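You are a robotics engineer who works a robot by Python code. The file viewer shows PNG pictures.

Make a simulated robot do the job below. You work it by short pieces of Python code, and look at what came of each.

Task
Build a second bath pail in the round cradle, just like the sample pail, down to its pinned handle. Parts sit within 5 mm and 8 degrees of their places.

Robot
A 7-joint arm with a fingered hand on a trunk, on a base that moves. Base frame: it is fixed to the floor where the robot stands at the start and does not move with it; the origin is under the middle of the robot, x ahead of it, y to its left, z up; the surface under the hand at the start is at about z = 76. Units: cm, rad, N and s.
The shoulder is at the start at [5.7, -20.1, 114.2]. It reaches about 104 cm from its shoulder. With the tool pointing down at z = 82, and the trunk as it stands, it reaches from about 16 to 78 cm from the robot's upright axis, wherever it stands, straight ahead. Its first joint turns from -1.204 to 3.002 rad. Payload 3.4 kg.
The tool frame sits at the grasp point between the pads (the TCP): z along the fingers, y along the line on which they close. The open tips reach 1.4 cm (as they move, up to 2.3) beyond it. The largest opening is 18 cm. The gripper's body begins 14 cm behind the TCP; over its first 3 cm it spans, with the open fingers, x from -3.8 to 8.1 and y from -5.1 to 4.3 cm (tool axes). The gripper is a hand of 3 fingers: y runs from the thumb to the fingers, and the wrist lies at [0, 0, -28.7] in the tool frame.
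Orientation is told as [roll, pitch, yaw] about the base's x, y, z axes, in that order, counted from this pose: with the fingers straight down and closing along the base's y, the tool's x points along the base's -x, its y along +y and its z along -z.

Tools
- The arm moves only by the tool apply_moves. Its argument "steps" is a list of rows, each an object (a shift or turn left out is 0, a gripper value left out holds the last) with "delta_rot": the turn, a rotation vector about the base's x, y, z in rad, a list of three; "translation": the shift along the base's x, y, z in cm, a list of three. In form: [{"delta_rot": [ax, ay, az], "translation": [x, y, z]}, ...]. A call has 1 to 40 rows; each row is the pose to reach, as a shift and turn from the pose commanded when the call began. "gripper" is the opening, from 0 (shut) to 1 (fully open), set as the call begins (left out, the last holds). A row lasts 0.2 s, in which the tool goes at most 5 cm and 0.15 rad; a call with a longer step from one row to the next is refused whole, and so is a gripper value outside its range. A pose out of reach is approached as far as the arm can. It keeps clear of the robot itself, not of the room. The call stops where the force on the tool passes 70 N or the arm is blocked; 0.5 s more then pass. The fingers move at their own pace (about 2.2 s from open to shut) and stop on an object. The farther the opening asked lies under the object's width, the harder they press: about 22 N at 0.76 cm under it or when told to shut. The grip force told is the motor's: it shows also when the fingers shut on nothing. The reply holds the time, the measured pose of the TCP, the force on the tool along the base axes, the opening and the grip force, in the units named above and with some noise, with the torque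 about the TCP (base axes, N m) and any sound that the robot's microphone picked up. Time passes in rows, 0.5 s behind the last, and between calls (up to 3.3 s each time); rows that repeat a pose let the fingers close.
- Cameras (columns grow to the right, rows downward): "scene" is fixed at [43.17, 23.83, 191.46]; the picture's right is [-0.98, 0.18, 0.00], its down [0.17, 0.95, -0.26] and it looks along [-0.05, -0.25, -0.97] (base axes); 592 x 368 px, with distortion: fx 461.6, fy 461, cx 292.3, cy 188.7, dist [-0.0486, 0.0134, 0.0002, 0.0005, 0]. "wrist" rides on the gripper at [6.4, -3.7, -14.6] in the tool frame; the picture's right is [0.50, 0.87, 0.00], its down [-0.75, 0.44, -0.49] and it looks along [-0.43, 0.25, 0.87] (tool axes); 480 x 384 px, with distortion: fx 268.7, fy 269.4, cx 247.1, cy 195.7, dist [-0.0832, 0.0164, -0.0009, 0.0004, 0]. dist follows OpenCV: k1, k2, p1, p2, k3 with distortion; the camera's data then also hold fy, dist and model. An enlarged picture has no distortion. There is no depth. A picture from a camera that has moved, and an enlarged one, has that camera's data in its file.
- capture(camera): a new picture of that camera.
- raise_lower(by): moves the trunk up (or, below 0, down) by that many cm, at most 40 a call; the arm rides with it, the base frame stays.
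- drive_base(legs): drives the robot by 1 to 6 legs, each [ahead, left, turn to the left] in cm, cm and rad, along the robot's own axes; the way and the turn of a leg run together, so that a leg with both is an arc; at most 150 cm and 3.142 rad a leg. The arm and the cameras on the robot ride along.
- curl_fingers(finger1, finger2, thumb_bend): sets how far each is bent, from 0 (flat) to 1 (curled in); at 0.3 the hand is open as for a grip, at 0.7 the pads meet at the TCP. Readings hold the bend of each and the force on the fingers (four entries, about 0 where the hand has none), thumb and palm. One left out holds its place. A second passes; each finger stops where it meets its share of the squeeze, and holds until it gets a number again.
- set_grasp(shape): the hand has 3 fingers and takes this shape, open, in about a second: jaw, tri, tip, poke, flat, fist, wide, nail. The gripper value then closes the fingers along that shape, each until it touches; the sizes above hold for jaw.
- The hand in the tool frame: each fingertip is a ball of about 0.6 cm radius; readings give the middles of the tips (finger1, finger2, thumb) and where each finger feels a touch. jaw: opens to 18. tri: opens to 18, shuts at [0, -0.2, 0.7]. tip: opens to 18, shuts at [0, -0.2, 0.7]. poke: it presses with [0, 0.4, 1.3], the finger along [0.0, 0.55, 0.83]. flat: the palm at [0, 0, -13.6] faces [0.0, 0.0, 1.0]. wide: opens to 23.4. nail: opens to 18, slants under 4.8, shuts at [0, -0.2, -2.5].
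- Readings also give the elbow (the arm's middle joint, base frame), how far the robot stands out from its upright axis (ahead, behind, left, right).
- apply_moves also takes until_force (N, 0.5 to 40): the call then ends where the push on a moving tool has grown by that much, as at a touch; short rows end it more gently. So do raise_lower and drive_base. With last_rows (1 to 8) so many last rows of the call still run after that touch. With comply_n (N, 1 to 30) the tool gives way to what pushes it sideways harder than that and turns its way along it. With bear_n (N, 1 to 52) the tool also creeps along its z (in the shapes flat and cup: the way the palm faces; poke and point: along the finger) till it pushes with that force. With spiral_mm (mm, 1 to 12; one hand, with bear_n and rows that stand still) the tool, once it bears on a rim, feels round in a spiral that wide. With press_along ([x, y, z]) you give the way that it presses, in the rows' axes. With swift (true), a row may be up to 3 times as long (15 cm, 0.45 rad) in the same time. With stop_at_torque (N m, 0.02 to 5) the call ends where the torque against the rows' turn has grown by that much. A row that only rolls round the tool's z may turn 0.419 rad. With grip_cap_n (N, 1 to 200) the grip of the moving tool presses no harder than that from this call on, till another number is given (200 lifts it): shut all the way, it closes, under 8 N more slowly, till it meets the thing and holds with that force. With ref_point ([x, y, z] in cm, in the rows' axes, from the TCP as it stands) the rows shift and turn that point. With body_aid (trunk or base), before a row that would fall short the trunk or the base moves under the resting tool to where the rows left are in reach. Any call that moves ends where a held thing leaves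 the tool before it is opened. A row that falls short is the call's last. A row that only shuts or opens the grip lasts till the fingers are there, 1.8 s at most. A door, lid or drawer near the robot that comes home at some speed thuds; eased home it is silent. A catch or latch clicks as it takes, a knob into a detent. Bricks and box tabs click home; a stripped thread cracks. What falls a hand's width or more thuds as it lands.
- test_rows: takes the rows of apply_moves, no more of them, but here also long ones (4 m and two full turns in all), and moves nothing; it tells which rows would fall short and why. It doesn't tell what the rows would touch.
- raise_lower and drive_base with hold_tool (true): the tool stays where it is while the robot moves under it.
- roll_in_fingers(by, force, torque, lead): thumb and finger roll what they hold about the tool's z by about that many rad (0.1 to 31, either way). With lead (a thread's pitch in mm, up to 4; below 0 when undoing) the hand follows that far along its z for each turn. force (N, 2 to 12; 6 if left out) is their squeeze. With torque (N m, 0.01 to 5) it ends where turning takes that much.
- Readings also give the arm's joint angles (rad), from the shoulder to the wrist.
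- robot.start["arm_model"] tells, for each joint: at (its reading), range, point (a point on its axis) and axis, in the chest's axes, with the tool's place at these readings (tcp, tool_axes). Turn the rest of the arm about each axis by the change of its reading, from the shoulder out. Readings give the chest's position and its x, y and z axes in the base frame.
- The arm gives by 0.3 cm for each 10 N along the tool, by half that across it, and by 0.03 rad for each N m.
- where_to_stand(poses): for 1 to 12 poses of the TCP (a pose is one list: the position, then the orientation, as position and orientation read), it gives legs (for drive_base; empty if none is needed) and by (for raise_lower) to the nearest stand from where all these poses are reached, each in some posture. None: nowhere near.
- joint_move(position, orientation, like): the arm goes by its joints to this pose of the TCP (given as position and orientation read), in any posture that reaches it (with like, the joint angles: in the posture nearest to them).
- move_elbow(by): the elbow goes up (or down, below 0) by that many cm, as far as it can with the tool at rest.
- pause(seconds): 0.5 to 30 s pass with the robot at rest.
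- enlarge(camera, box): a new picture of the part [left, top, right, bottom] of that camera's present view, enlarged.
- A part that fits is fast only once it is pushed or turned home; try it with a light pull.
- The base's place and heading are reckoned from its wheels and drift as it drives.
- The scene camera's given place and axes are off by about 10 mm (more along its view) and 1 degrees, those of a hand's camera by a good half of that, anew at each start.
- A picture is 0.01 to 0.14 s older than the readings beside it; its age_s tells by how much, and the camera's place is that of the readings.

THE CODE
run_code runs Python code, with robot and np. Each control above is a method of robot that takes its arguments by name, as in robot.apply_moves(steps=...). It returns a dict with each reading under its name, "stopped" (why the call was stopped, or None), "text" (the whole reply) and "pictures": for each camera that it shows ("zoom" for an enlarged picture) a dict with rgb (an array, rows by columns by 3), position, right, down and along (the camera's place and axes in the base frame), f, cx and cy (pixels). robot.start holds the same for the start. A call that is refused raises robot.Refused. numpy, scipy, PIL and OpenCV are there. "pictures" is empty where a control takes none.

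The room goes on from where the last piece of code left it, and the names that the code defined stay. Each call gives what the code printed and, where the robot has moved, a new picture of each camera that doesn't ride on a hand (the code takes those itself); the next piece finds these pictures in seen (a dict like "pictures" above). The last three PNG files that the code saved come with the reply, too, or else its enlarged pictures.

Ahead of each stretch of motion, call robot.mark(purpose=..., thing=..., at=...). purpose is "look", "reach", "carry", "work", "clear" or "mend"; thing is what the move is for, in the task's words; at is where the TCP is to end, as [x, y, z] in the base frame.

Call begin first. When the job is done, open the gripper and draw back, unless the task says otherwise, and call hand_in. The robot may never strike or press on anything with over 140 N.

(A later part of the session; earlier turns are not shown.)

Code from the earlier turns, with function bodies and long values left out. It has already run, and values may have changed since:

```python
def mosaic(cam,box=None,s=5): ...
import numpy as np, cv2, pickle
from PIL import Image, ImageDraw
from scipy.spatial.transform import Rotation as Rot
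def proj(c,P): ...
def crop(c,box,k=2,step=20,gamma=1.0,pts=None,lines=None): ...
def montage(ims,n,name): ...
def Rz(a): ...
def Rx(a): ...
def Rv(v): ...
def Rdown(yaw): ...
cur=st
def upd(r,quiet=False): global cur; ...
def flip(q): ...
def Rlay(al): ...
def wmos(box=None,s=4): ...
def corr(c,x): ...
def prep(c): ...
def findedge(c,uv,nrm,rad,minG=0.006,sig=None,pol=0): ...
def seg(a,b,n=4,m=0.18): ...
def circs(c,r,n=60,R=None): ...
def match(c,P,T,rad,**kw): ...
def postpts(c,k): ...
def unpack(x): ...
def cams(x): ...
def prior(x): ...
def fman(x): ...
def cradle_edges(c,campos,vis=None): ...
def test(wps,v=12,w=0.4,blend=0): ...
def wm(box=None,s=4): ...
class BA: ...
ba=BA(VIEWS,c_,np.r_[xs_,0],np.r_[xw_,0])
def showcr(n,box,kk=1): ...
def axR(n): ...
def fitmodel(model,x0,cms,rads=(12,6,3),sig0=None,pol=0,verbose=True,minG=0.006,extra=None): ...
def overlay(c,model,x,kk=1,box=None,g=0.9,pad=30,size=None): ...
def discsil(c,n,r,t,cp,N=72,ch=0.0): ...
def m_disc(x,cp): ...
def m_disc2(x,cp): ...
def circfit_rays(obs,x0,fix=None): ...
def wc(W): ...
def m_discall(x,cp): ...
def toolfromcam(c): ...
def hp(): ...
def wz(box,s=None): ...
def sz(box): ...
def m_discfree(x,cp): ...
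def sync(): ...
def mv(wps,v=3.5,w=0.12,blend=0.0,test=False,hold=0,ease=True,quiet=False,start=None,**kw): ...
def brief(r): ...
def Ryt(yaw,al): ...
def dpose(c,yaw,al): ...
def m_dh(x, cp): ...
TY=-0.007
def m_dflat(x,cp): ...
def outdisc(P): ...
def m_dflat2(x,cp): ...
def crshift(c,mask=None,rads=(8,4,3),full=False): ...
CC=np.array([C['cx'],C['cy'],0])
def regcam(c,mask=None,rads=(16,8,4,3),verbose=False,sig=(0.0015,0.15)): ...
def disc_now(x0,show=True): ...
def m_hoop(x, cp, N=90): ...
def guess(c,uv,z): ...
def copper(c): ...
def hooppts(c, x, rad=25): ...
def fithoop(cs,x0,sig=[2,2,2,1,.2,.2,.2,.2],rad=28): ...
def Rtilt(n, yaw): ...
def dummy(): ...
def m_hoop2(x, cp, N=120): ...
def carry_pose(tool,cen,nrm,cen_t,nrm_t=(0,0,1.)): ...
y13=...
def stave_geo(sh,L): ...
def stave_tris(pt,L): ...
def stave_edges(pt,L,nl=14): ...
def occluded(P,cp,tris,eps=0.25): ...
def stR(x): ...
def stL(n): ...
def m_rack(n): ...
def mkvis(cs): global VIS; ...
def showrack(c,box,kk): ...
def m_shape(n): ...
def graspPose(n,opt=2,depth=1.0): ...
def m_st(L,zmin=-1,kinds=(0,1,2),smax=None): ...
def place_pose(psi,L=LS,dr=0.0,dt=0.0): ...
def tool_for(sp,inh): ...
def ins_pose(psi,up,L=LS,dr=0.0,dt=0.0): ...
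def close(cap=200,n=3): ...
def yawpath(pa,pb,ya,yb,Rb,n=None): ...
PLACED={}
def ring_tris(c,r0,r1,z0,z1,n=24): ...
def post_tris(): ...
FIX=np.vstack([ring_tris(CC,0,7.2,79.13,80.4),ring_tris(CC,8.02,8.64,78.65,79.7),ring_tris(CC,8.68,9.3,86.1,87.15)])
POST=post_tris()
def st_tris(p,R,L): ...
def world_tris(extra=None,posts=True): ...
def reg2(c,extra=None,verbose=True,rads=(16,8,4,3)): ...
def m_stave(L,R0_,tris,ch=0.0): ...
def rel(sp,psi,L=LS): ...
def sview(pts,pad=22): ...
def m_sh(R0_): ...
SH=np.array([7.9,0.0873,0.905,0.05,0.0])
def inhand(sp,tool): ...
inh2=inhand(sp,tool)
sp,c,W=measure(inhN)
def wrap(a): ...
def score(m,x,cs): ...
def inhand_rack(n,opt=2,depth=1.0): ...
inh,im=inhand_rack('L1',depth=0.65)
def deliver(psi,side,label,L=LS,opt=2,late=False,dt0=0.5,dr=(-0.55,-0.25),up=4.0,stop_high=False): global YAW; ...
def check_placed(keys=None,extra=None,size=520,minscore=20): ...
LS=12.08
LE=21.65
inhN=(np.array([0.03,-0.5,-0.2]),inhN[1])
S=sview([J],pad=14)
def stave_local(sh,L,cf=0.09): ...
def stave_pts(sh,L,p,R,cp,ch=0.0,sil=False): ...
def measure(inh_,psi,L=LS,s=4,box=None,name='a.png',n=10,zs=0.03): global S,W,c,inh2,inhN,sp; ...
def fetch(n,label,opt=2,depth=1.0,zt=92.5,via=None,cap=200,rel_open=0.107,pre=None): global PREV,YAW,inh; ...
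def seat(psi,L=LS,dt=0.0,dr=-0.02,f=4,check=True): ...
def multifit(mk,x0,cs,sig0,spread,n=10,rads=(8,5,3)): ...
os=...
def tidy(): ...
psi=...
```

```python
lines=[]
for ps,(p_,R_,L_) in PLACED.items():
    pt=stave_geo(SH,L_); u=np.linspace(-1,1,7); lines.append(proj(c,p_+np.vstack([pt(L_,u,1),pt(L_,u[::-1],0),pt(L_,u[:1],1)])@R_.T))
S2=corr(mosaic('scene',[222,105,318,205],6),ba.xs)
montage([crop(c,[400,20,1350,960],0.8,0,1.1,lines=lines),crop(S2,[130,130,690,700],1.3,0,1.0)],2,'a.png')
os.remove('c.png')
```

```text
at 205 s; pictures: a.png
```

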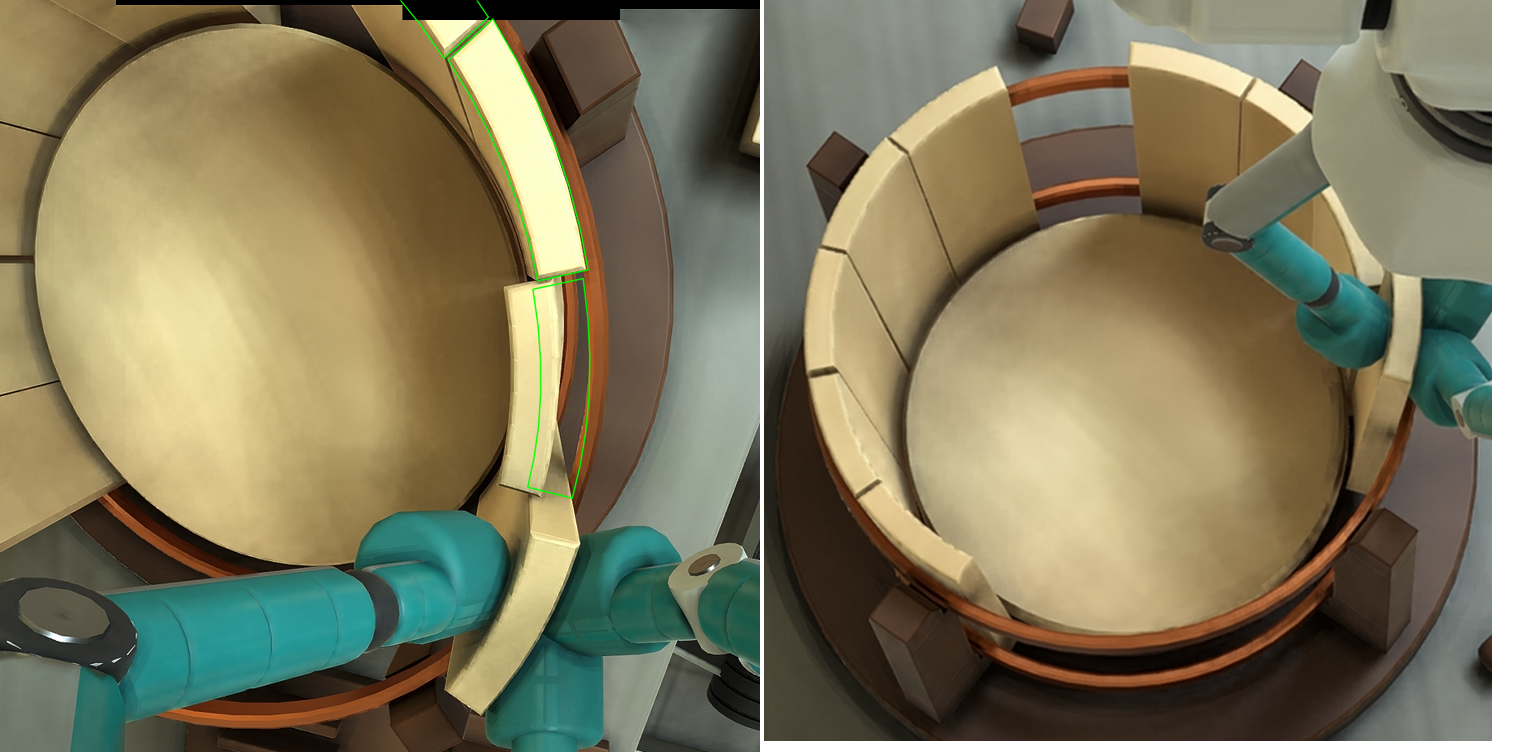

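```python
def ins_pose2(psi,up,L=LS,dr=0.0,dt=0.0,lean=0.0):
    """as ins_pose, with extra outward lean about the foot"""
    p,R=ins_pose(psi,up,L,dr,dt); f=p-R[:,2]*L; R2=R@Rx(-lean); return f+R2[:,2]*L,R2
robot.mark(purpose='mend',thing='stave 9',at=[34.4,-10.8,88.6])
tool=W['tool']
wps=[tool_for(ins_pose2(psi,2.9,dr=-0.15,dt=0.03,lean=0.012),inh2),tool_for(ins_pose2(psi,-0.3,dr=-0.15,dt=-0.03,lean=0.012),inh2)]
r=mv(wps,v=[0.25,0.4],start=tool,ease=False,until_force=3.5); print((tool[0]-hp()[0]))
measure(inhN,psi,n=5,name='c.png')
def toplines(c):
    lines=[]
    for ps,(p_,R_,L_) in PLACED.items():
        p_,R_=place_pose(ps,L_); pt=stave_geo(SH,L_); u=np.linspace(-1,1,7); lines.append(proj(c,p_+np.vstack([pt(L_,u,1),pt(L_,u[::-1],0),pt(L_,u[:1],1)])@R_.T))
    return lines
crop(c,[400,20,1350,960],0.7,0,1.1,lines=toplines(c)).save('a.png'); os.remove('c.png')
```

```text
t=207.8 p [34.15, -10.79, 88.64] o [-0.101, 0.008, 1.29] F [-1.0, 1.4, -0.2] M [0.03, -0.03, 0.0] w 1.16 ff [18.1, 15.8, 0.0, 0.0, 29.5, 0.1] STOP: stopped in row 10: the force on the tool changed by as much as was asked; the commanded pose now lies on the row's line, as far along as the tool got
    touch [[0.15, -0.01, 0.65], [-0.28, 0.03, 0.69], [0.04, -0.91, 0.59]]
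    stopped in row 10 the force on the tool changed by as much as was asked; the commanded pose now lies on the row's line, as far along as the tool got
[-0.306  0.216  2.294]
reg n 63 med 0.51 shift [-0.135 -0.01  -0.015] [-0.     0.001 -0.001]
  scores [19, 19, 19, 19, 18, 18]
  scene score 13 13 wrist 20 18 [ 0.002  0.004 -0.005 -0.006  0.     0.001]
  top [-0.07  0.05  0.17] foot [ 0.14 -0.09  0.17] ang [-0.7 -1.  -1.1] inh [ 0.099 -0.477 -0.801]
at 208 s; pictures: scene, a.png
```

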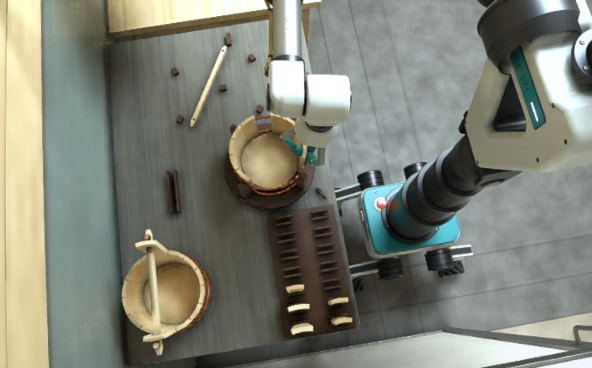

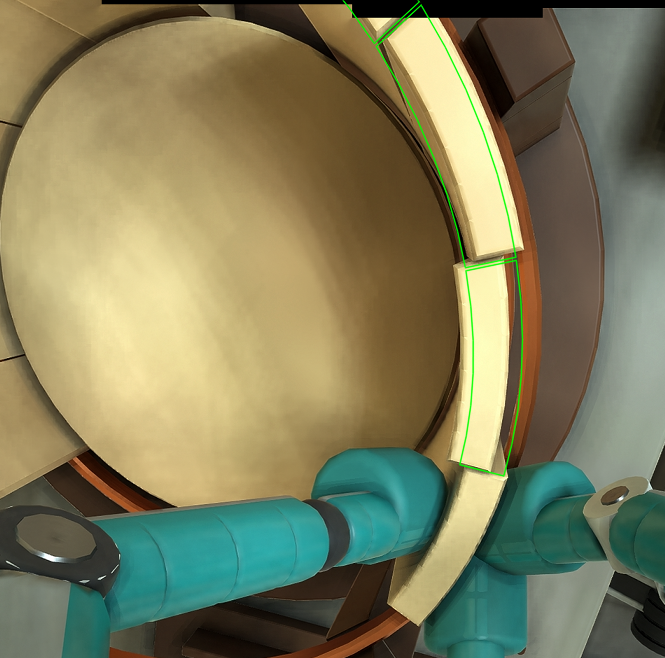

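```python
PLACED[psi]=(sp[0]-sp[1][:,2]*0.15,sp[1],LS)
def seat(psi,L=LS,dt=0.0,dr=-0.1,lean=0.01,f=3.5,check=True):
    tool=W['tool']; up=rel(sp,psi,L)[1][2]
    wps=[tool_for(ins_pose2(psi,min(up-0.2,3.5),L,dr=dr,dt=dt,lean=lean*0.5),inh2),tool_for(ins_pose2(psi,-0.3,L,dr=dr,dt=dt,lean=lean),inh2)]
    r=mv(wps,v=[0.3,0.45],start=tool,ease=False,until_force=f,quiet=True); print('t',r['clock'],'F',r['wrist_force'],(r['stopped'] or '')[:18],r['finger forces'],'went down',(tool[0]-hp()[0])[2].round(2),'of',up)
    if check:
        measure(inhN,psi,L,n=5,name='c.png')
        crop(c,[400,20,1350,960],0.47,0,1.1,lines=toplines(c)).save('c.png')
        if abs(rel(sp,psi,L)[0][2])<0.4: PLACED[psi]=(sp[0]-sp[1][:,2]*rel(sp,psi,L)[0][2],sp[1],L); return True
        print('NOT SEATED'); return False
psi=270-5*360/14
fetch('R6','stave 10',depth=0.7); deliver(psi,1,'stave 10',dr=(-0.45,-0.15),dt0=0.6,late=True); measure(inh,psi,zs=0.1)
crop(c,[400,20,1350,960],0.47,0,1.1,lines=toplines(c)).save('c.png'); tidy()
```

```text
19 every row is in reach
t=215.4 p [33.24, 22.69, 88.81] o [0.0, 0.006, -3.142] F [-0.17, 0.21, -0.05] M [0.02, 0.0, 0.02] w 1.13 ff [22.2, 23.1, 0.0, 0.1, 24.3, 0.0]  
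    touch [[0.05, 0.45, 0.6], [-0.1, 0.39, 0.55], [0.03, -0.66, 0.58]]
  scores [31, 31, 31, 31, 31, 31]
in hand [ 0.092 -0.298 -0.194] rack off [-0.071 -0.134  0.277  0.003 -0.003  0.032]
28 every row is in reach
t=221.5 p [36.43, -6.91, 92.89] o [-0.082, 0.003, 0.865] F [0.0, -0.2, -0.5] M [0.01, 0.02, 0.01] w 1.24 ff [17.7, 20.1, 0.0, 0.0, 28.9, 0.1]  
    touch [[0.15, 0.09, 0.74], [-0.15, 0.05, 0.71], [-0.01, -0.96, 0.56]]
q [1.283, 0.642, -1.504, 2.107, -1.902, 1.644, 2.154]
reg n 28 med 0.39 shift [-0.112  0.005 -0.093] [-0.  0.  0.]
  scores [38, 38, 38, 38, 38, 38]
  scene score 23 27 wrist 44 42 [ 0.008  0.024 -0.076 -0.001 -0.    -0.001]
  top [ 0.56 -0.55  3.74] foot [ 0.71 -0.52  3.74] ang [ 0.2 -0.7 -1.3] inh [ 0.084 -0.53  -0.157]
at 222 s; pictures: scene, a.png
```

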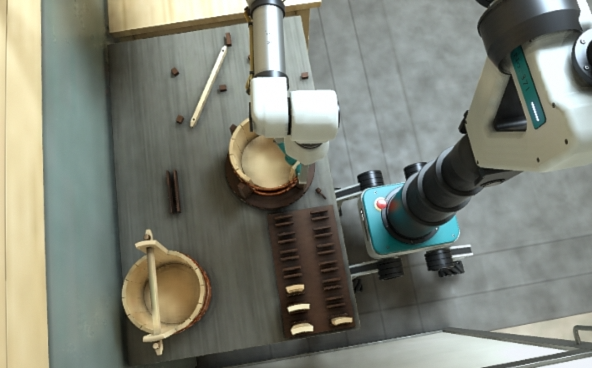

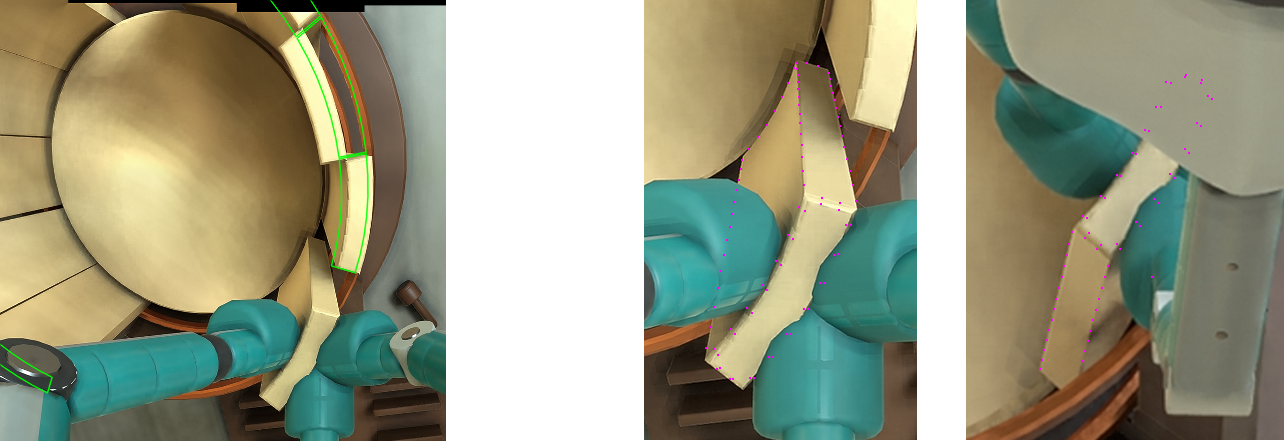

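```python
ok=seat(psi,dt=-0.04,dr=-0.08)
Image.fromarray(c['rgb']).resize((1040,848),Image.LANCZOS).save('a.png'); os.remove('c.png')
```

```text
t 224.7 F [1.3, -0.2, 2.4] stopped in row 12: [19.3, 21.0, 0.1, 0.0, 30.3, 0.0] went down 3.87 of 3.74
reg n 21 med 0.32 shift [-0.04  -0.042  0.003] [0. 0. 0.]
  scores [13, 13, 13, 13, 12, 12]
  scene score 13 12 wrist 15 18 [ 0.002 -0.001 -0.005  0.007 -0.021 -0.005]
  top [-0.03  0.16  0.02] foot [0.96 0.45 0.06] ang [ 1.5 -4.7 -2.2] inh [ 0.142 -0.527 -0.163]
at 225 s; pictures: scene, a.png
```

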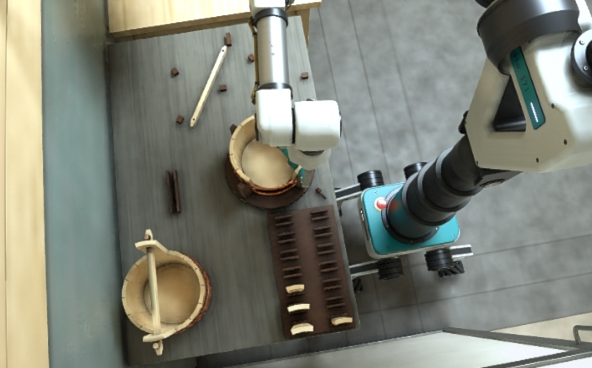

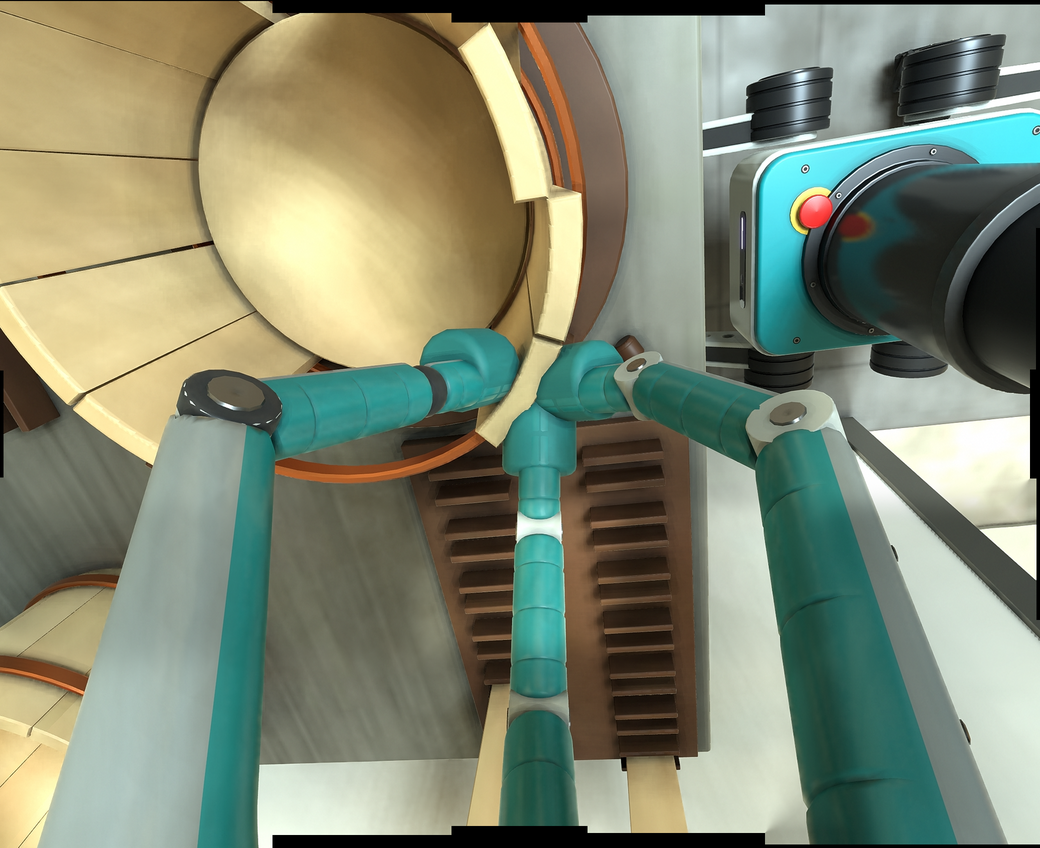

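```python
PLACED[psi]=ins_pose2(psi,0,dr=-0.05,lean=0.012)+(LS,)
ps8=270-3*360/14
def fit_placed(ps,cs,x0=None,n=8,extra=None,spread=(.1,.1,.02,.01,.01,.015)):
    p,R,L=PLACED[ps] if x0 is None else x0+(PLACED[ps][2],)
    others=np.vstack([FIX,POST]+[st_tris(*v) for q,v in PLACED.items() if q!=ps]+([extra] if extra is not None else []))
    m=m_stave(L,R,others); x=multifit(lambda:m,np.r_[p,0,0,0],cs,[.3,.3,.08,.02,.02,.04],np.array(spread),n=n)
    s_=(x[:3],Rv(x[3:6])@R); print('  %.0f: top %s foot %s ang %s'%((ps%360,)+rel(s_,ps,L))); return s_,m,x
s8,m,x=fit_placed(ps8,[c],ins_pose2(ps8,0,dr=0.1,lean=-0.07))
overlay(c,m,x,size=500,pad=60).save('a.png')
```

```text
scores [19, 19, 18, 18, 17, 17]
  193: top [-0.05 -0.63  0.05] foot [-0.13  0.24  0.08] ang [ 4.1  0.4 -0.2]
at 225 s; pictures: a.png
```

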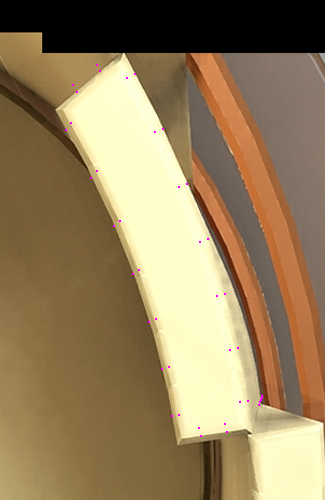

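```python
PLACED.pop(ps8)
p,R=hp(); inh=(np.array([0.0,-0.52,-0.35]),Rdown(np.pi).T@Rz(np.pi))
G=tool_for(ins_pose2(ps8,0.05,dr=-0.12,lean=0.008),inh)
a=p-R[:,2]*2.8-R[:,1]*0.1; b=G[0]-G[1][:,2]*3.2
wps=[(a,R),((a+b)/2+[-0.5,0,0.5],Rot.from_matrix([R,G[1]]).mean().as_matrix()),(b,G[1]),G]
robot.mark(purpose='clear',thing='stave 10',at=[float(v) for v in a])
upd(robot.apply_moves(steps=[{}],gripper=0.107),True)
robot.mark(purpose='mend',thing='stave 8',at=[float(v) for v in G[0]])
r=mv(wps,v=[1.8,3,3,1.3],w=0.14,blend=0.6,gripper=0.18); YAW=np.radians(ps8-90)+TY
r=close()
measure((np.array([0.0,-0.52,-0.65]),inh[1]),ps8,zs=0.15)
crop(c,[400,20,1350,960],0.47,0,1.1,lines=toplines(c)).save('c.png'); tidy()
```

```text
t=228.9 p [34.15, -14.98, 89.13] o [-0.096, 0.0, 1.79] F [0.7, 0.9, 0.1] M [0.02, 0.0, -0.03] w 4.17 ff [0.1, 0.1, 0.0, 0.0, 0.1, 0.0]  
t=231.1 p [34.2, -14.97, 89.1] o [-0.098, 0.0, 1.79] F [0.09, 0.1, 0.03] M [0.03, 0.0, -0.03] w 1.17 ff [26.1, 22.1, 0.0, 0.0, 23.8, 0.1]  
    touch [[0.01, 0.29, 0.68], [-0.19, 0.41, 0.53], [-0.02, -0.75, 0.59]]
reg n 48 med 0.48 shift [ 0.084 -0.025 -0.107] [ 0. -0. -0.]
  scores [21, 20, 20, 20, 20, 20]
  scene score 16 24 wrist 20 19 [-0.011  0.02  -0.056  0.009  0.008 -0.003]
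  top [-0.15  0.13  0.43] foot [-0.04  0.    0.43] ang [-0.6 -0.5 -1. ] inh [ 0.035 -0.413 -0.611]
at 231 s; pictures: scene, a.png
```

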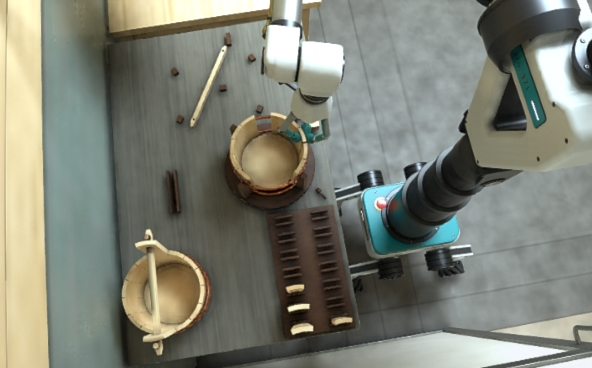

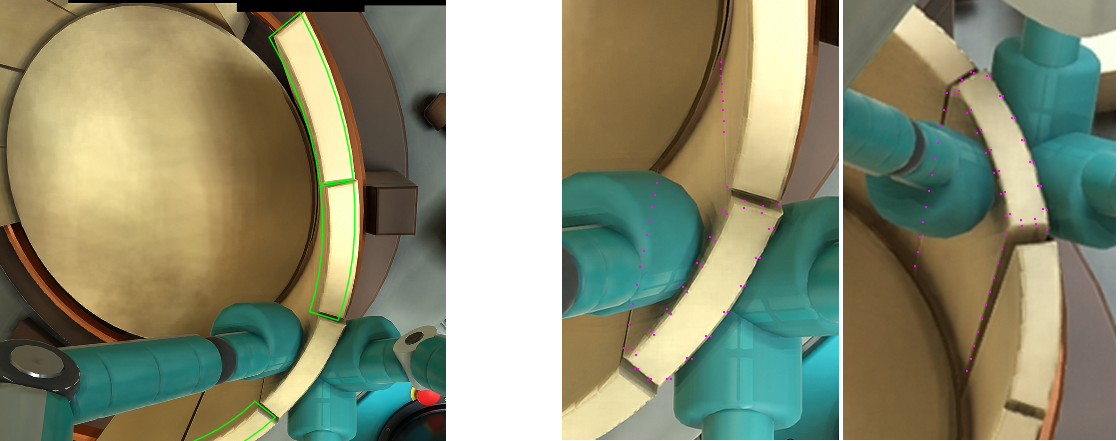

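```python
tool=W['tool']
wps=[tool_for(ins_pose2(ps8,0.3,dr=-0.17,dt=0.05,lean=0.022),inh2),tool_for(ins_pose2(ps8,-0.3,dr=-0.17,dt=0.05,lean=0.022),inh2)]
r=mv(wps,v=[0.2,0.2],start=tool,ease=False,until_force=3.5); print(tool[0]-hp()[0])
PLACED[ps8]=ins_pose2(ps8,0,dr=-0.1,lean=0.02)+(LS,); PREV='stave 8'
psi=270-6*360/14
fetch('R7','stave 11'); deliver(psi,1,'stave 11',dr=(-0.45,-0.15),dt0=0.55,late=True); measure(inh,psi,zs=0.1)
crop(c,[200,20,1350,960],0.47,0,1.1,lines=toplines(c)).save('c.png'); tidy()
```

```text
t=232.6 p [34.17, -14.69, 88.92] o [-0.111, 0.008, 1.806] F [-0.3, -0.1, 1.0] M [0.01, 0.01, -0.02] w 1.09 ff [30.9, 23.7, 0.0, 0.0, 24.7, 0.0] STOP: stopped in row 5: the force on the tool changed by as much as was asked; the commanded pose now lies on the row's line, as far along as the tool got
    touch [[0.07, 0.17, 0.71], [-0.07, 0.31, 0.66], [0.02, -0.89, 0.65]]
    stopped in row 5 the force on the tool changed by as much as was asked; the commanded pose now lies on the row's line, as far along as the tool got
[-0.099 -0.088  0.28 ]
16 every row is in reach
t=239.3 p [33.33, 26.92, 88.36] o [0.002, 0.006, 3.136] F [-0.11, 0.08, -0.07] M [0.03, 0.01, 0.02] w 0.95 ff [20.1, 20.7, 0.0, 0.1, 25.2, 0.0]  
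    touch [[0.07, 0.38, 0.59], [-0.25, 0.44, 0.6], [-0.05, -0.68, 0.57]]
  scores [38, 38, 38, 38, 38, 38]
in hand [ 0.001 -0.265 -0.632] rack off [ 0.183  0.01   0.311 -0.004 -0.002 -0.03 ]
30 every row is in reach
t=245.8 p [39.38, -4.76, 92.51] o [-0.093, 0.004, 0.468] F [-0.3, 0.1, -1.1] M [0.0, -0.01, 0.0] w 1.1 ff [16.8, 17.2, 0.0, 0.0, 28.8, 0.0]  
    touch [[0.24, -0.09, 0.67], [-0.2, -0.07, 0.62], [-0.03, -1.09, 0.57]]
q [1.358, 0.55, -1.58, 1.96, -1.848, 1.607, 2.517]
reg n 49 med 0.48 shift [-0.121  0.049  0.062] [ 0.    -0.    -0.001]
  scores [41, 41, 41, 41, 41, 41]
  scene score 11 11 wrist 48 47 [-0.    -0.002  0.006  0.     0.    -0.001]
  top [ 0.28 -0.53  4.  ] foot [ 0.43 -0.66  4.01] ang [-0.6 -0.7 -1.1] inh [ 0.06  -0.632 -0.71 ]
at 246 s; pictures: scene, a.png
```

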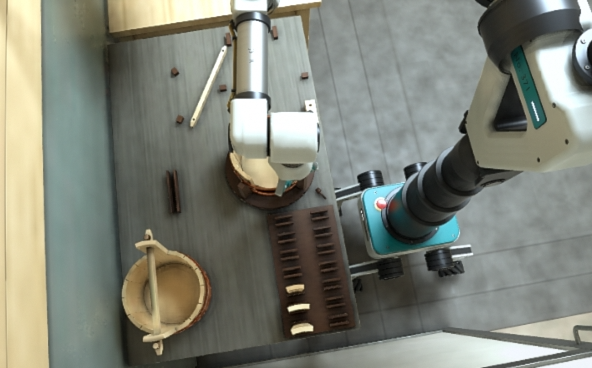

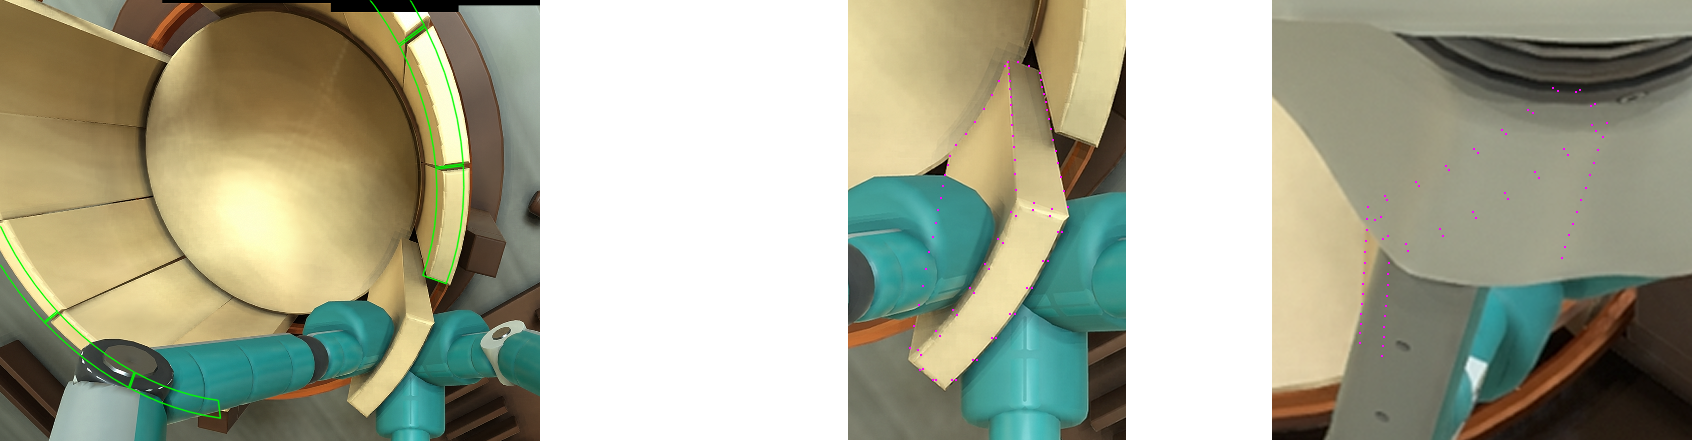

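```python
ok=seat(psi,dt=-0.05,dr=-0.07,lean=0.015)
PLACED[psi]=ins_pose2(psi,0,dr=-0.05,lean=0.015)+(LS,)
p,R=hp(); G=graspPose('L5',1)
print(test([(p+[0,0,4],R),(G[0]+[0,0,4],G[1]),G,(G[0]+[0,0,14],G[1])],v=5,w=0.15))
inhE=(np.array([0.0,-0.52,-0.65]),Rdown(np.pi).T@Rz(np.pi))
print(test([(p+[0,0,4],R),tool_for(ins_pose(90,13.5,LE),inhE),tool_for(ins_pose(90,0,LE),inhE)],v=5,w=0.15))
```

```text
t 248.9 F [-1.0, 0.4, 0.8] stopped in row 12: [21.6, 20.7, 0.1, 0.1, 29.8, 0.0] went down 3.94 of 4.01
reg n 44 med 0.42 shift [-0.119  0.083  0.066] [ 0.     0.001 -0.   ]
  scores [22, 22, 22, 22, 21, 21]
  scene score 6 7 wrist 23 22 [-0.007 -0.007  0.019 -0.004  0.003  0.002]
  top [0.06 0.13 0.11] foot [ 0.15 -0.03  0.11] ang [-0.7 -0.4 -0.1] inh [ 0.045 -0.588 -0.706]
(10, 'every row is in reach')
(8, 'every row is in reach')
at 249 s; pictures: scene, c.png
```

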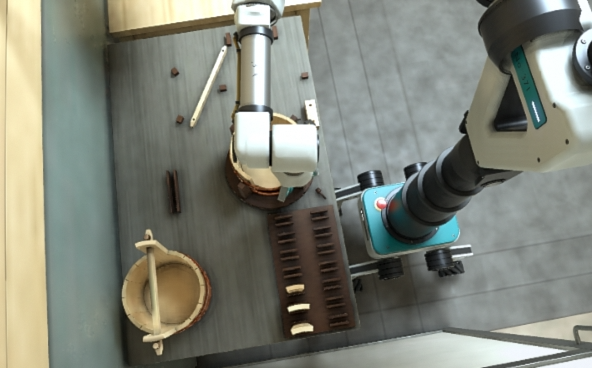

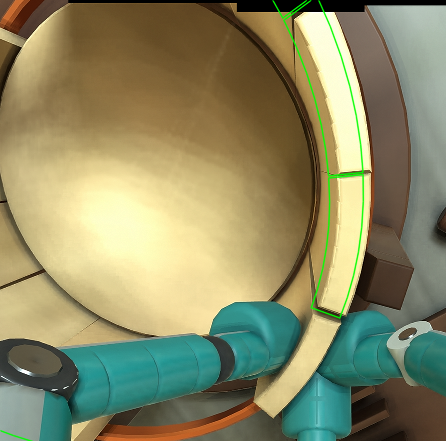

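```python
psi=90-360/14; RACKOFF=np.array([0.1,0.0,0])
fetch('L5','stave 12',opt=1); deliver(psi,-1,'stave 12',opt=1,dr=(-0.45,-0.15),dt0=0.55,late=True); measure(inh,psi,zs=0.1)
crop(c,[200,20,1900,960],0.47,0,1.1,lines=toplines(c)).save('c.png'); tidy()
```

```text
12 every row is in reach
t=254.9 p [41.87, 19.15, 88.36] o [0.004, 0.001, -0.008] F [0.15, 0.06, 0.21] M [0.03, 0.02, -0.03] w 0.78 ff [0.0, 0.0, 0.0, 0.0, 21.8, 0.0]  
    touch [None, None, [-0.03, -1.04, 0.62]]
Traceback (most recent call last):
  File "code85", line 3, in <module>
    fetch('L5','stave 12',opt=1); deliver(psi,-1,'stave 12',opt=1,dr=(-0.45,-0.15),dt0=0.55,late=True); measure(inh,psi,zs=0.1)
    ~~~~~^^^^^^^^^^^^^^^^^^^^^^^
  File "code69", line 19, in fetch
    assert 0.9<r['grip_width']<1.5 and r['finger forces'][4]>8
           ^^^^^^^^^^^^^^^^^^^^^^^^^^^^^^^^^^^^^^^^^^^^^^^^^^^
AssertionError
at 255 s; pictures: scene
```

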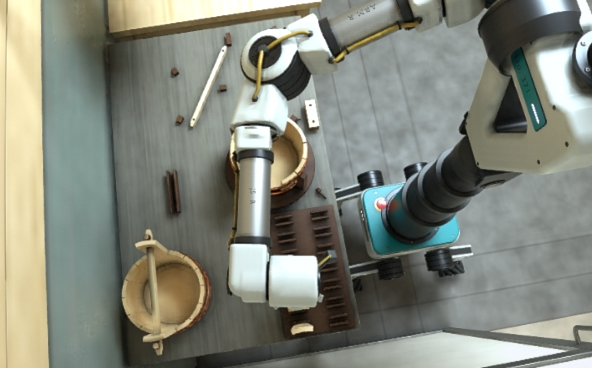

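```python
print(cur['text'])
Wt=wm([150,60,350,300],4); crop(Wt,[100,80,800,900],0.9,0).save('a.png')
```

```text
clock: 254.9
position: [41.87, 19.15, 88.36]
orientation: [0.004, 0.001, -0.008]
wrist_force: [0.4, 0.0, 0.6]
mean force: [0.15, 0.06, 0.21]
moment: [0.03, 0.02, -0.03]
grip_width: 0.78
finger_force: 21.7
shape: wide
bend: [0.71, 0.71, 0.66]
finger forces: [0.0, 0.0, 0.0, 0.0, 21.8, 0.0]
fingertips: [[0.08, 0.28, 0.61], [-0.36, 0.27, 0.7], [0.0, -1.33, 0.6]]
touch: [-, -, [-0.03, -1.04, 0.62]]
joint angles: [1.248, -0.016, -1.531, 1.374, -1.908, 1.546, 2.965]
elbow: [38.69, -16.39, 119.15]
joints allow a turn about the tool's z of: [0.0, -5.934]
trunk travel left (down, up): [-42.2, 12.0]
robot x, y, heading: [0.24, -0.11, 0.004]
stands out: [52.8, 25.6, 23.9, 26.2]
chest position: [0.64, -0.16, 131.5]
chest axes: [[0.9999, 0.0, -0.0125], [0.0, 1.0, 0.0012], [0.0125, -0.0012, 0.9999]]
at 255 s; pictures: a.png
```

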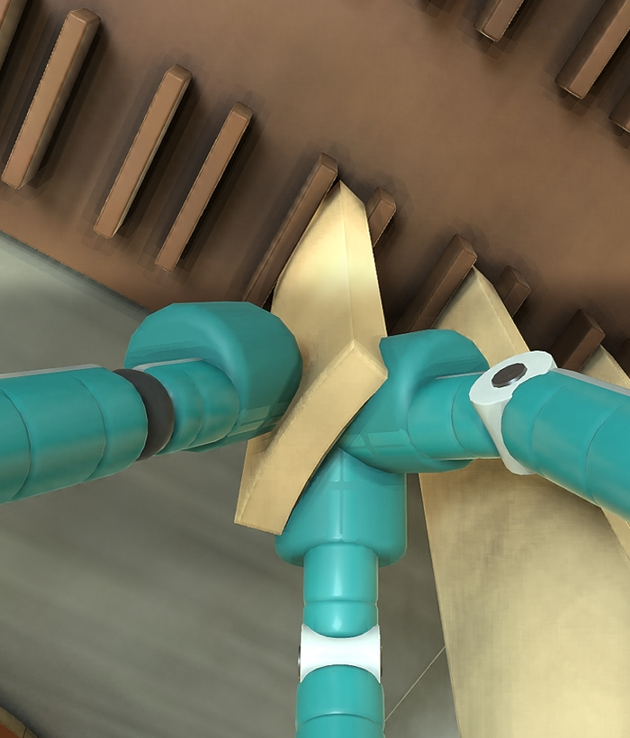

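```python
r=upd(robot.pause(seconds=0.5)); print(r['fingertips'])
inh,im=inhand_rack('L5',1,1.0); im.save('a.png')
```

```text
t=255.4 p [41.86, 19.16, 88.36] o [0.004, 0.001, -0.008] F [-0.29, -0.13, 0.08] M [0.0, -0.03, 0.01] w 0.78 ff [0.0, 0.0, 0.1, 0.0, 22.5, 0.0]  
    touch [None, None, [-0.02, -1.0, 0.61]]
[[0.08, 0.28, 0.61], [-0.36, 0.27, 0.7], [0.0, -1.33, 0.6]]
  scores [39, 38, 38, 38, 38, 38]
in hand [-0.068 -0.528 -0.645] rack off [ 0.161 -0.094  0.39  -0.005  0.017 -0.018]
at 255 s; pictures: scene, a.png
```

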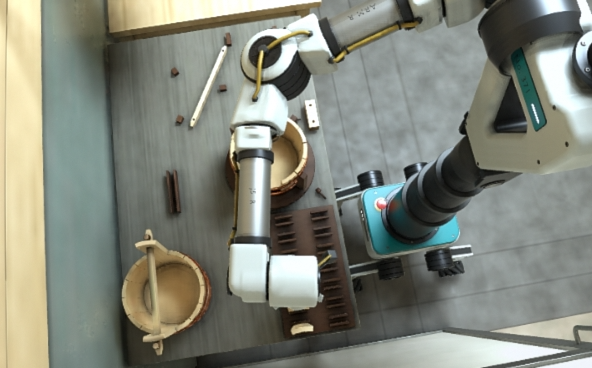

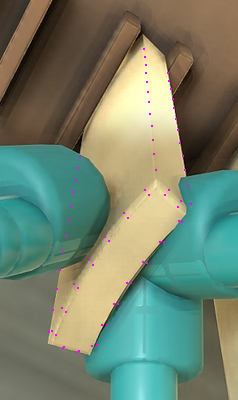

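```python
p,R=hp(); robot.mark(purpose='carry',thing='stave 12',at=[46.5,-5,88.6])
r=mv([(p+[0,0,3.5],R)],v=1.8); print(r['fingertips'])
Wt=wm([150,60,350,300],4); Wt['tool']=toolfromcam(Wt); p,R=Wt['tool']; ct=wc(Wt)
m=m_stave(LS,R@inh[1],np.zeros((0,3,3))); x=multifit(lambda:m,np.r_[p+R@inh[0],0,0,0],[ct],[.3,.3,.1,.02,.02,.05],np.array([.1,.07,.05,.007,.01,.012]),n=8)
inh_=inhand((x[:3],Rv(x[3:6])@R@inh[1]),Wt['tool']); print(inh_[0],x[3:]); overlay(ct,m,x,size=400,pad=60).save('a.png')
```

```text
t=256.2 p [41.69, 19.41, 91.9] o [0.004, 0.001, -0.008] F [1.0, -0.2, 0.0] M [0.03, 0.03, -0.01] w 0.79 ff [0.1, 0.0, 0.0, 0.1, 22.4, 0.0]  
    touch [None, None, [0.01, -1.05, 0.58]]
[[0.08, 0.28, 0.61], [-0.36, 0.27, 0.7], [0.0, -1.33, 0.6]]
  scores [49, 48, 48, 48, 48, 48]
[-0.058 -0.537 -0.671] [ 0.001 -0.002 -0.003]
at 256 s; pictures: scene, a.png
```

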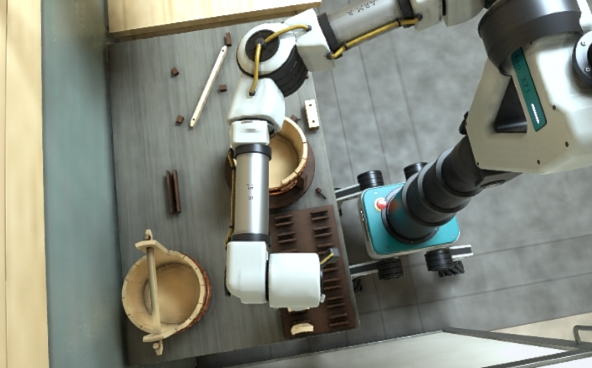

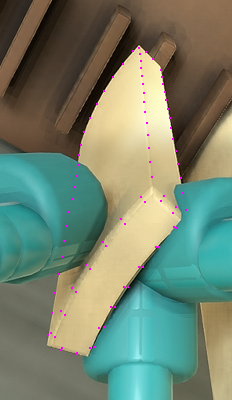

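```python
inh=inh_
deliver(psi,-1,'stave 12',opt=1,dr=(-0.45,-0.15),dt0=0.55,late=True); print(cur['fingertips']); measure(inh,psi,zs=0.1)
crop(c,[200,20,1900,960],0.47,0,1.1,lines=toplines(c)).save('c.png'); tidy()
```

```text
30 every row is in reach
t=262.7 p [46.12, -5.74, 92.64] o [0.09, -0.017, 2.703] F [0.7, 0.0, 0.1] M [0.02, 0.03, 0.04] w 0.79 ff [0.0, 0.0, 0.0, 0.0, 22.4, 0.0]  
    touch [None, None, [0.0, -0.86, 0.58]]
q [1.344, 0.536, -1.517, 1.691, -1.766, 1.62, 0.019]
[[0.08, 0.28, 0.61], [-0.36, 0.27, 0.7], [0.0, -1.33, 0.6]]
reg n 95 med 0.47 shift [ 0.035  0.009 -0.022] [ 0.    -0.     0.001]
  scores [25, 25, 25, 24, 24, 24]
  scene score 7 14 wrist 26 24 [ 0.033  0.007  0.06   0.002 -0.012  0.005]
  top [-0.38 -0.42  3.93] foot [-0.63 -0.42  3.93] ang [-0.   1.2 -0.8] inh [-0.07  -0.519 -0.638]
at 263 s; pictures: scene, a.png
```

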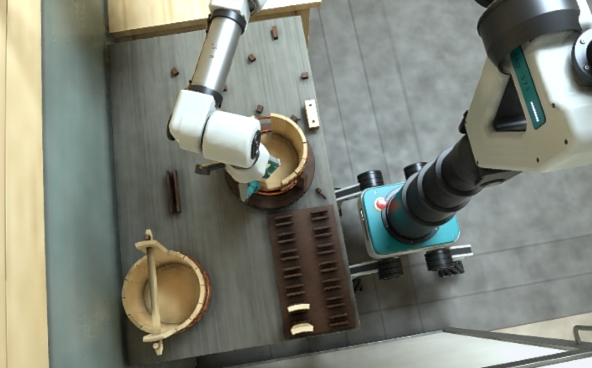

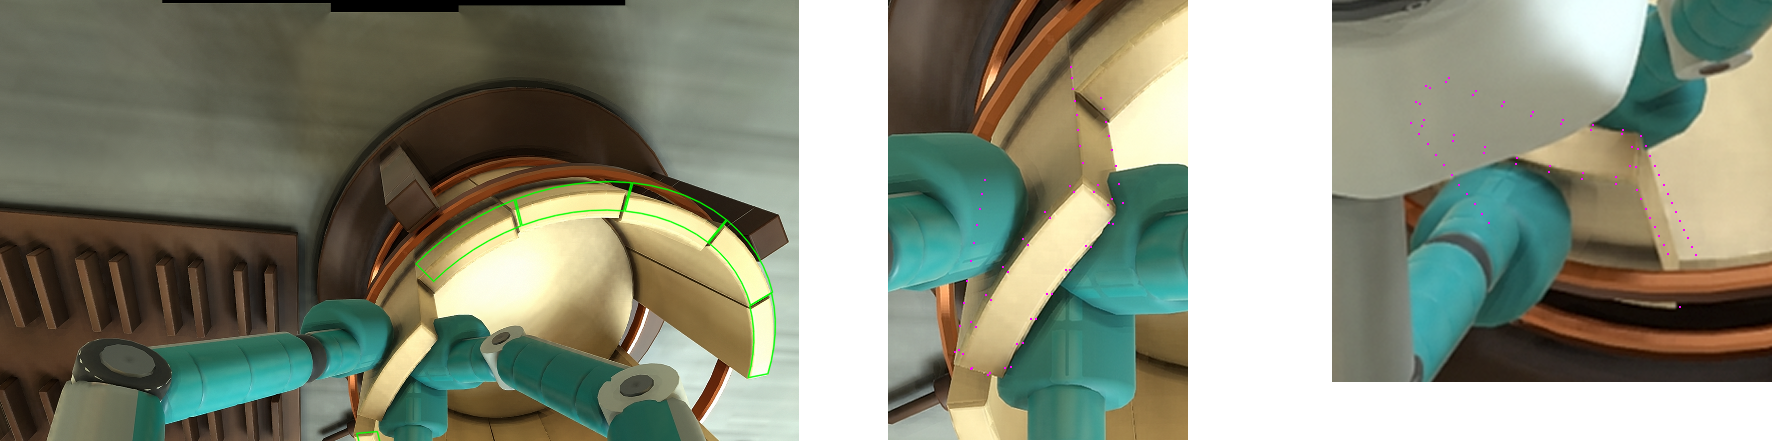

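```python
p,R=W['tool']; sp0=(p+R@inh[0]+c['dpos'],R@inh[1]); print('from the in-hand pose',rel(sp0,psi))
m=m_stave(LS,sp0[1],world_tris()); x=fitmodel(m,np.r_[sp0[0],0,0,0],[c,S],(6,4,3),sig0=[.05,.05,.03,.005,.005,.01]); sp1=(x[:3],Rv(x[3:6])@sp0[1]); print(rel(sp1,psi),score(m,x,[c]),score(m,x,[S]))
ims=[overlay(c,m,x,size=560,pad=40),overlay(S,m,x,size=560,pad=20)]
for ps in list(PLACED)[:5]:
    s_,m_,x_=fit_placed(ps,[c],ins_pose2(ps,0,lean=-0.01),n=5,extra=st_tris(*sp1,LS))
    PLACED[ps]=s_+(LS,)
yU=fitmodel(m_hoop2,y13,[copper(c)],(8,5,3),sig0=[1,1,.02,.01,.01,.01,.003,.003,.01,.01,.01]); print('upper hoop',yU[:3]-CC)
ims.append(crop(c,[950,280,1900,850],0.9,0,1.0))
montage(ims,3,'a.png')
```

```text
from the in-hand pose (array([-0.37, -0.4 ,  3.94]), array([-0.4 , -0.34,  3.94]), array([0.3, 0.2, 0.1]))
  n 41 med 0.75;  n 36 med 0.59;
(array([-0.4 , -0.41,  3.93]), array([-0.33, -0.3 ,  3.93]), array([ 0.5, -0.3, -0.3])) 20.546226964968547 19.75885676273614
  scores [37, 37, 37, 37, 37, 37]
  296: top [ 0.03 -0.09  0.12] foot [0.19 0.2  0.12] ang [ 1.4 -0.7  0.7]
  scores [35, 35, 34, 34, 30, 30]
  321: top [ 0.02 -0.14  0.08] foot [ 0.15 -0.01  0.08] ang [ 0.6 -0.6  0.4]
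  scores [20, 20, 19, 19, 19, 19]
  347: top [ 0.03 -0.32  0.04] foot [-0.24 -0.04  0.05] ang [ 1.3  1.3 -0.2]
  scores [21, 21, 21, 21, 21, 21]
  13: top [-0.07 -0.26  0.  ] foot [-0.25 -0.03  0.  ] ang [1.1 0.8 0.4]
  scores [23, 22, 22, 18, 17, 13]
  39: top [-0.15 -0.41 -0.  ] foot [-0.12 -0.04  0.  ] ang [ 1.7 -0.2  1.2]
  n 129 med 0.62;
upper hoop [-0.103  0.01  86.532]
at 263 s; pictures: none, as the robot has not moved
```

View /workdir/runs/start0/a.png

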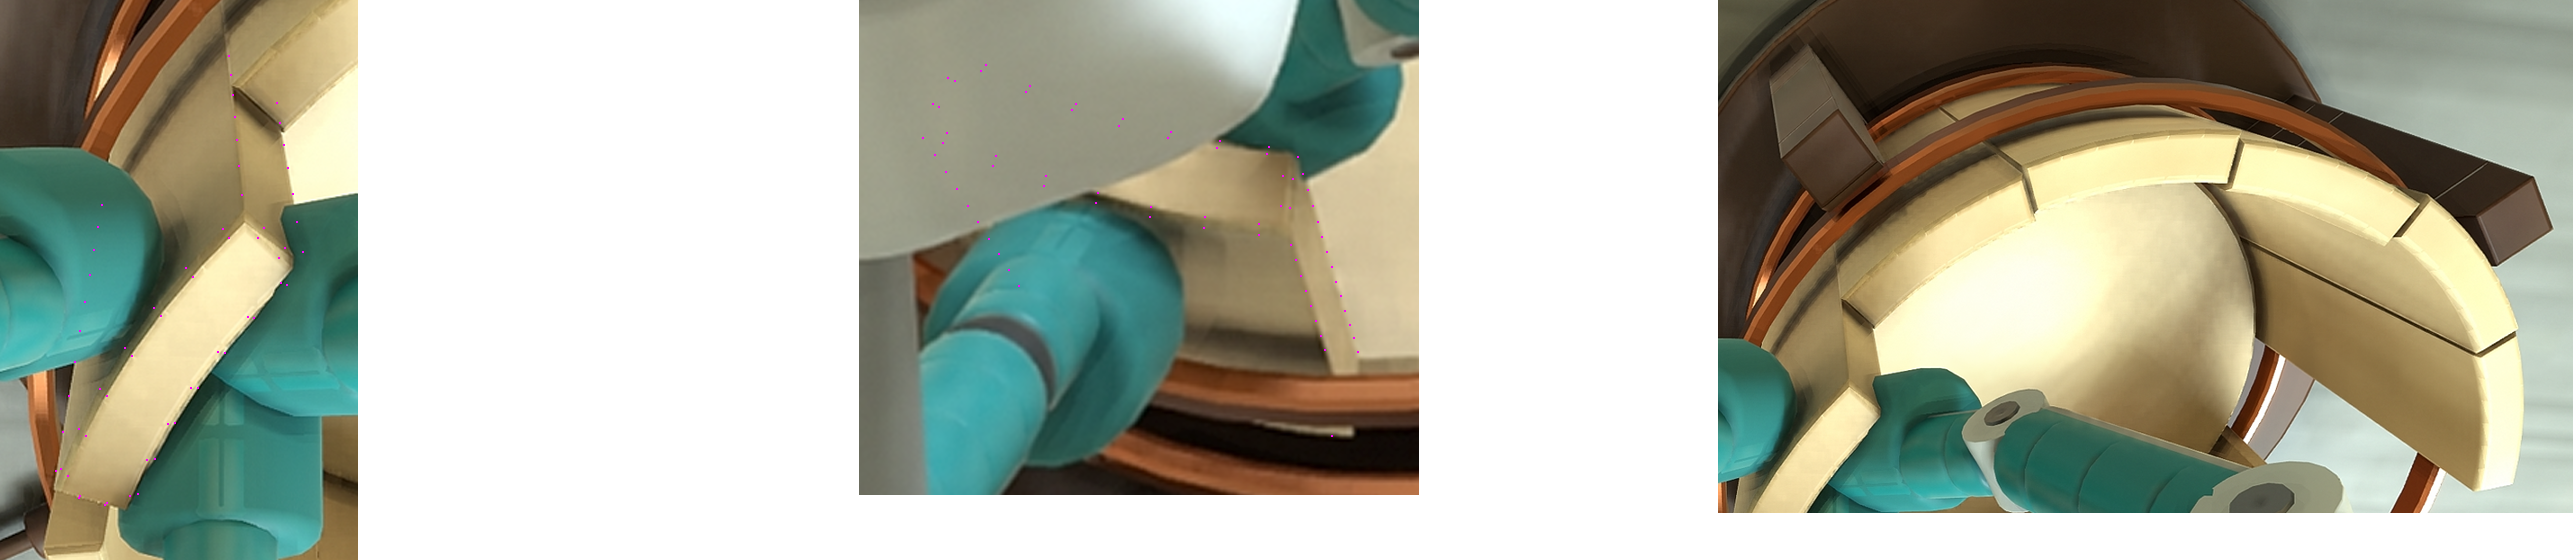

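```python
sp=((sp0[0]+sp1[0])/2,Rot.from_matrix([sp0[1],sp1[1]]).mean().as_matrix()); inh2=inhand(sp,W['tool']); inhN=(inh2[0]-W['tool'][1].T@c['dpos'],inh2[1])
ok=seat(psi,dt=0.08,dr=-0.1,lean=0.018)
p,R=W['tool']; print('from the in-hand pose',rel((p+R@inh[0]+c['dpos'],R@inh[1]),psi))
PLACED[psi]=ins_pose2(psi,0,dr=-0.1,lean=0.015)+(LS,)
crop(c,[700,250,2000,1050],0.7,0,1.0,lines=toplines(c)).save('c.png')
```

```text
t 264.6 F [-0.6, -0.5, 0.9] stopped in row 7:  [0.0, 0.1, 0.1, 0.1, 23.0, 0.1] went down 1.51 of 3.96
reg n 96 med 0.49 shift [ 0.02  -0.028 -0.046] [0. 0. 0.]
  scores [26, 25, 25, 25, 25, 24]
  scene score 14 22 wrist 27 26 [-0.066  0.021 -0.021 -0.004 -0.011  0.004]
  top [0.03 0.21 2.46] foot [-0.03  0.08  2.46] ang [-0.6  0.3 -0.6] inh [-0.114 -0.505 -0.665]
NOT SEATED
from the in-hand pose (array([0.08, 0.24, 2.44]), array([0.05, 0.09, 2.45]), array([-0.7,  0.2, -0. ]))
at 265 s; pictures: scene, c.png
```

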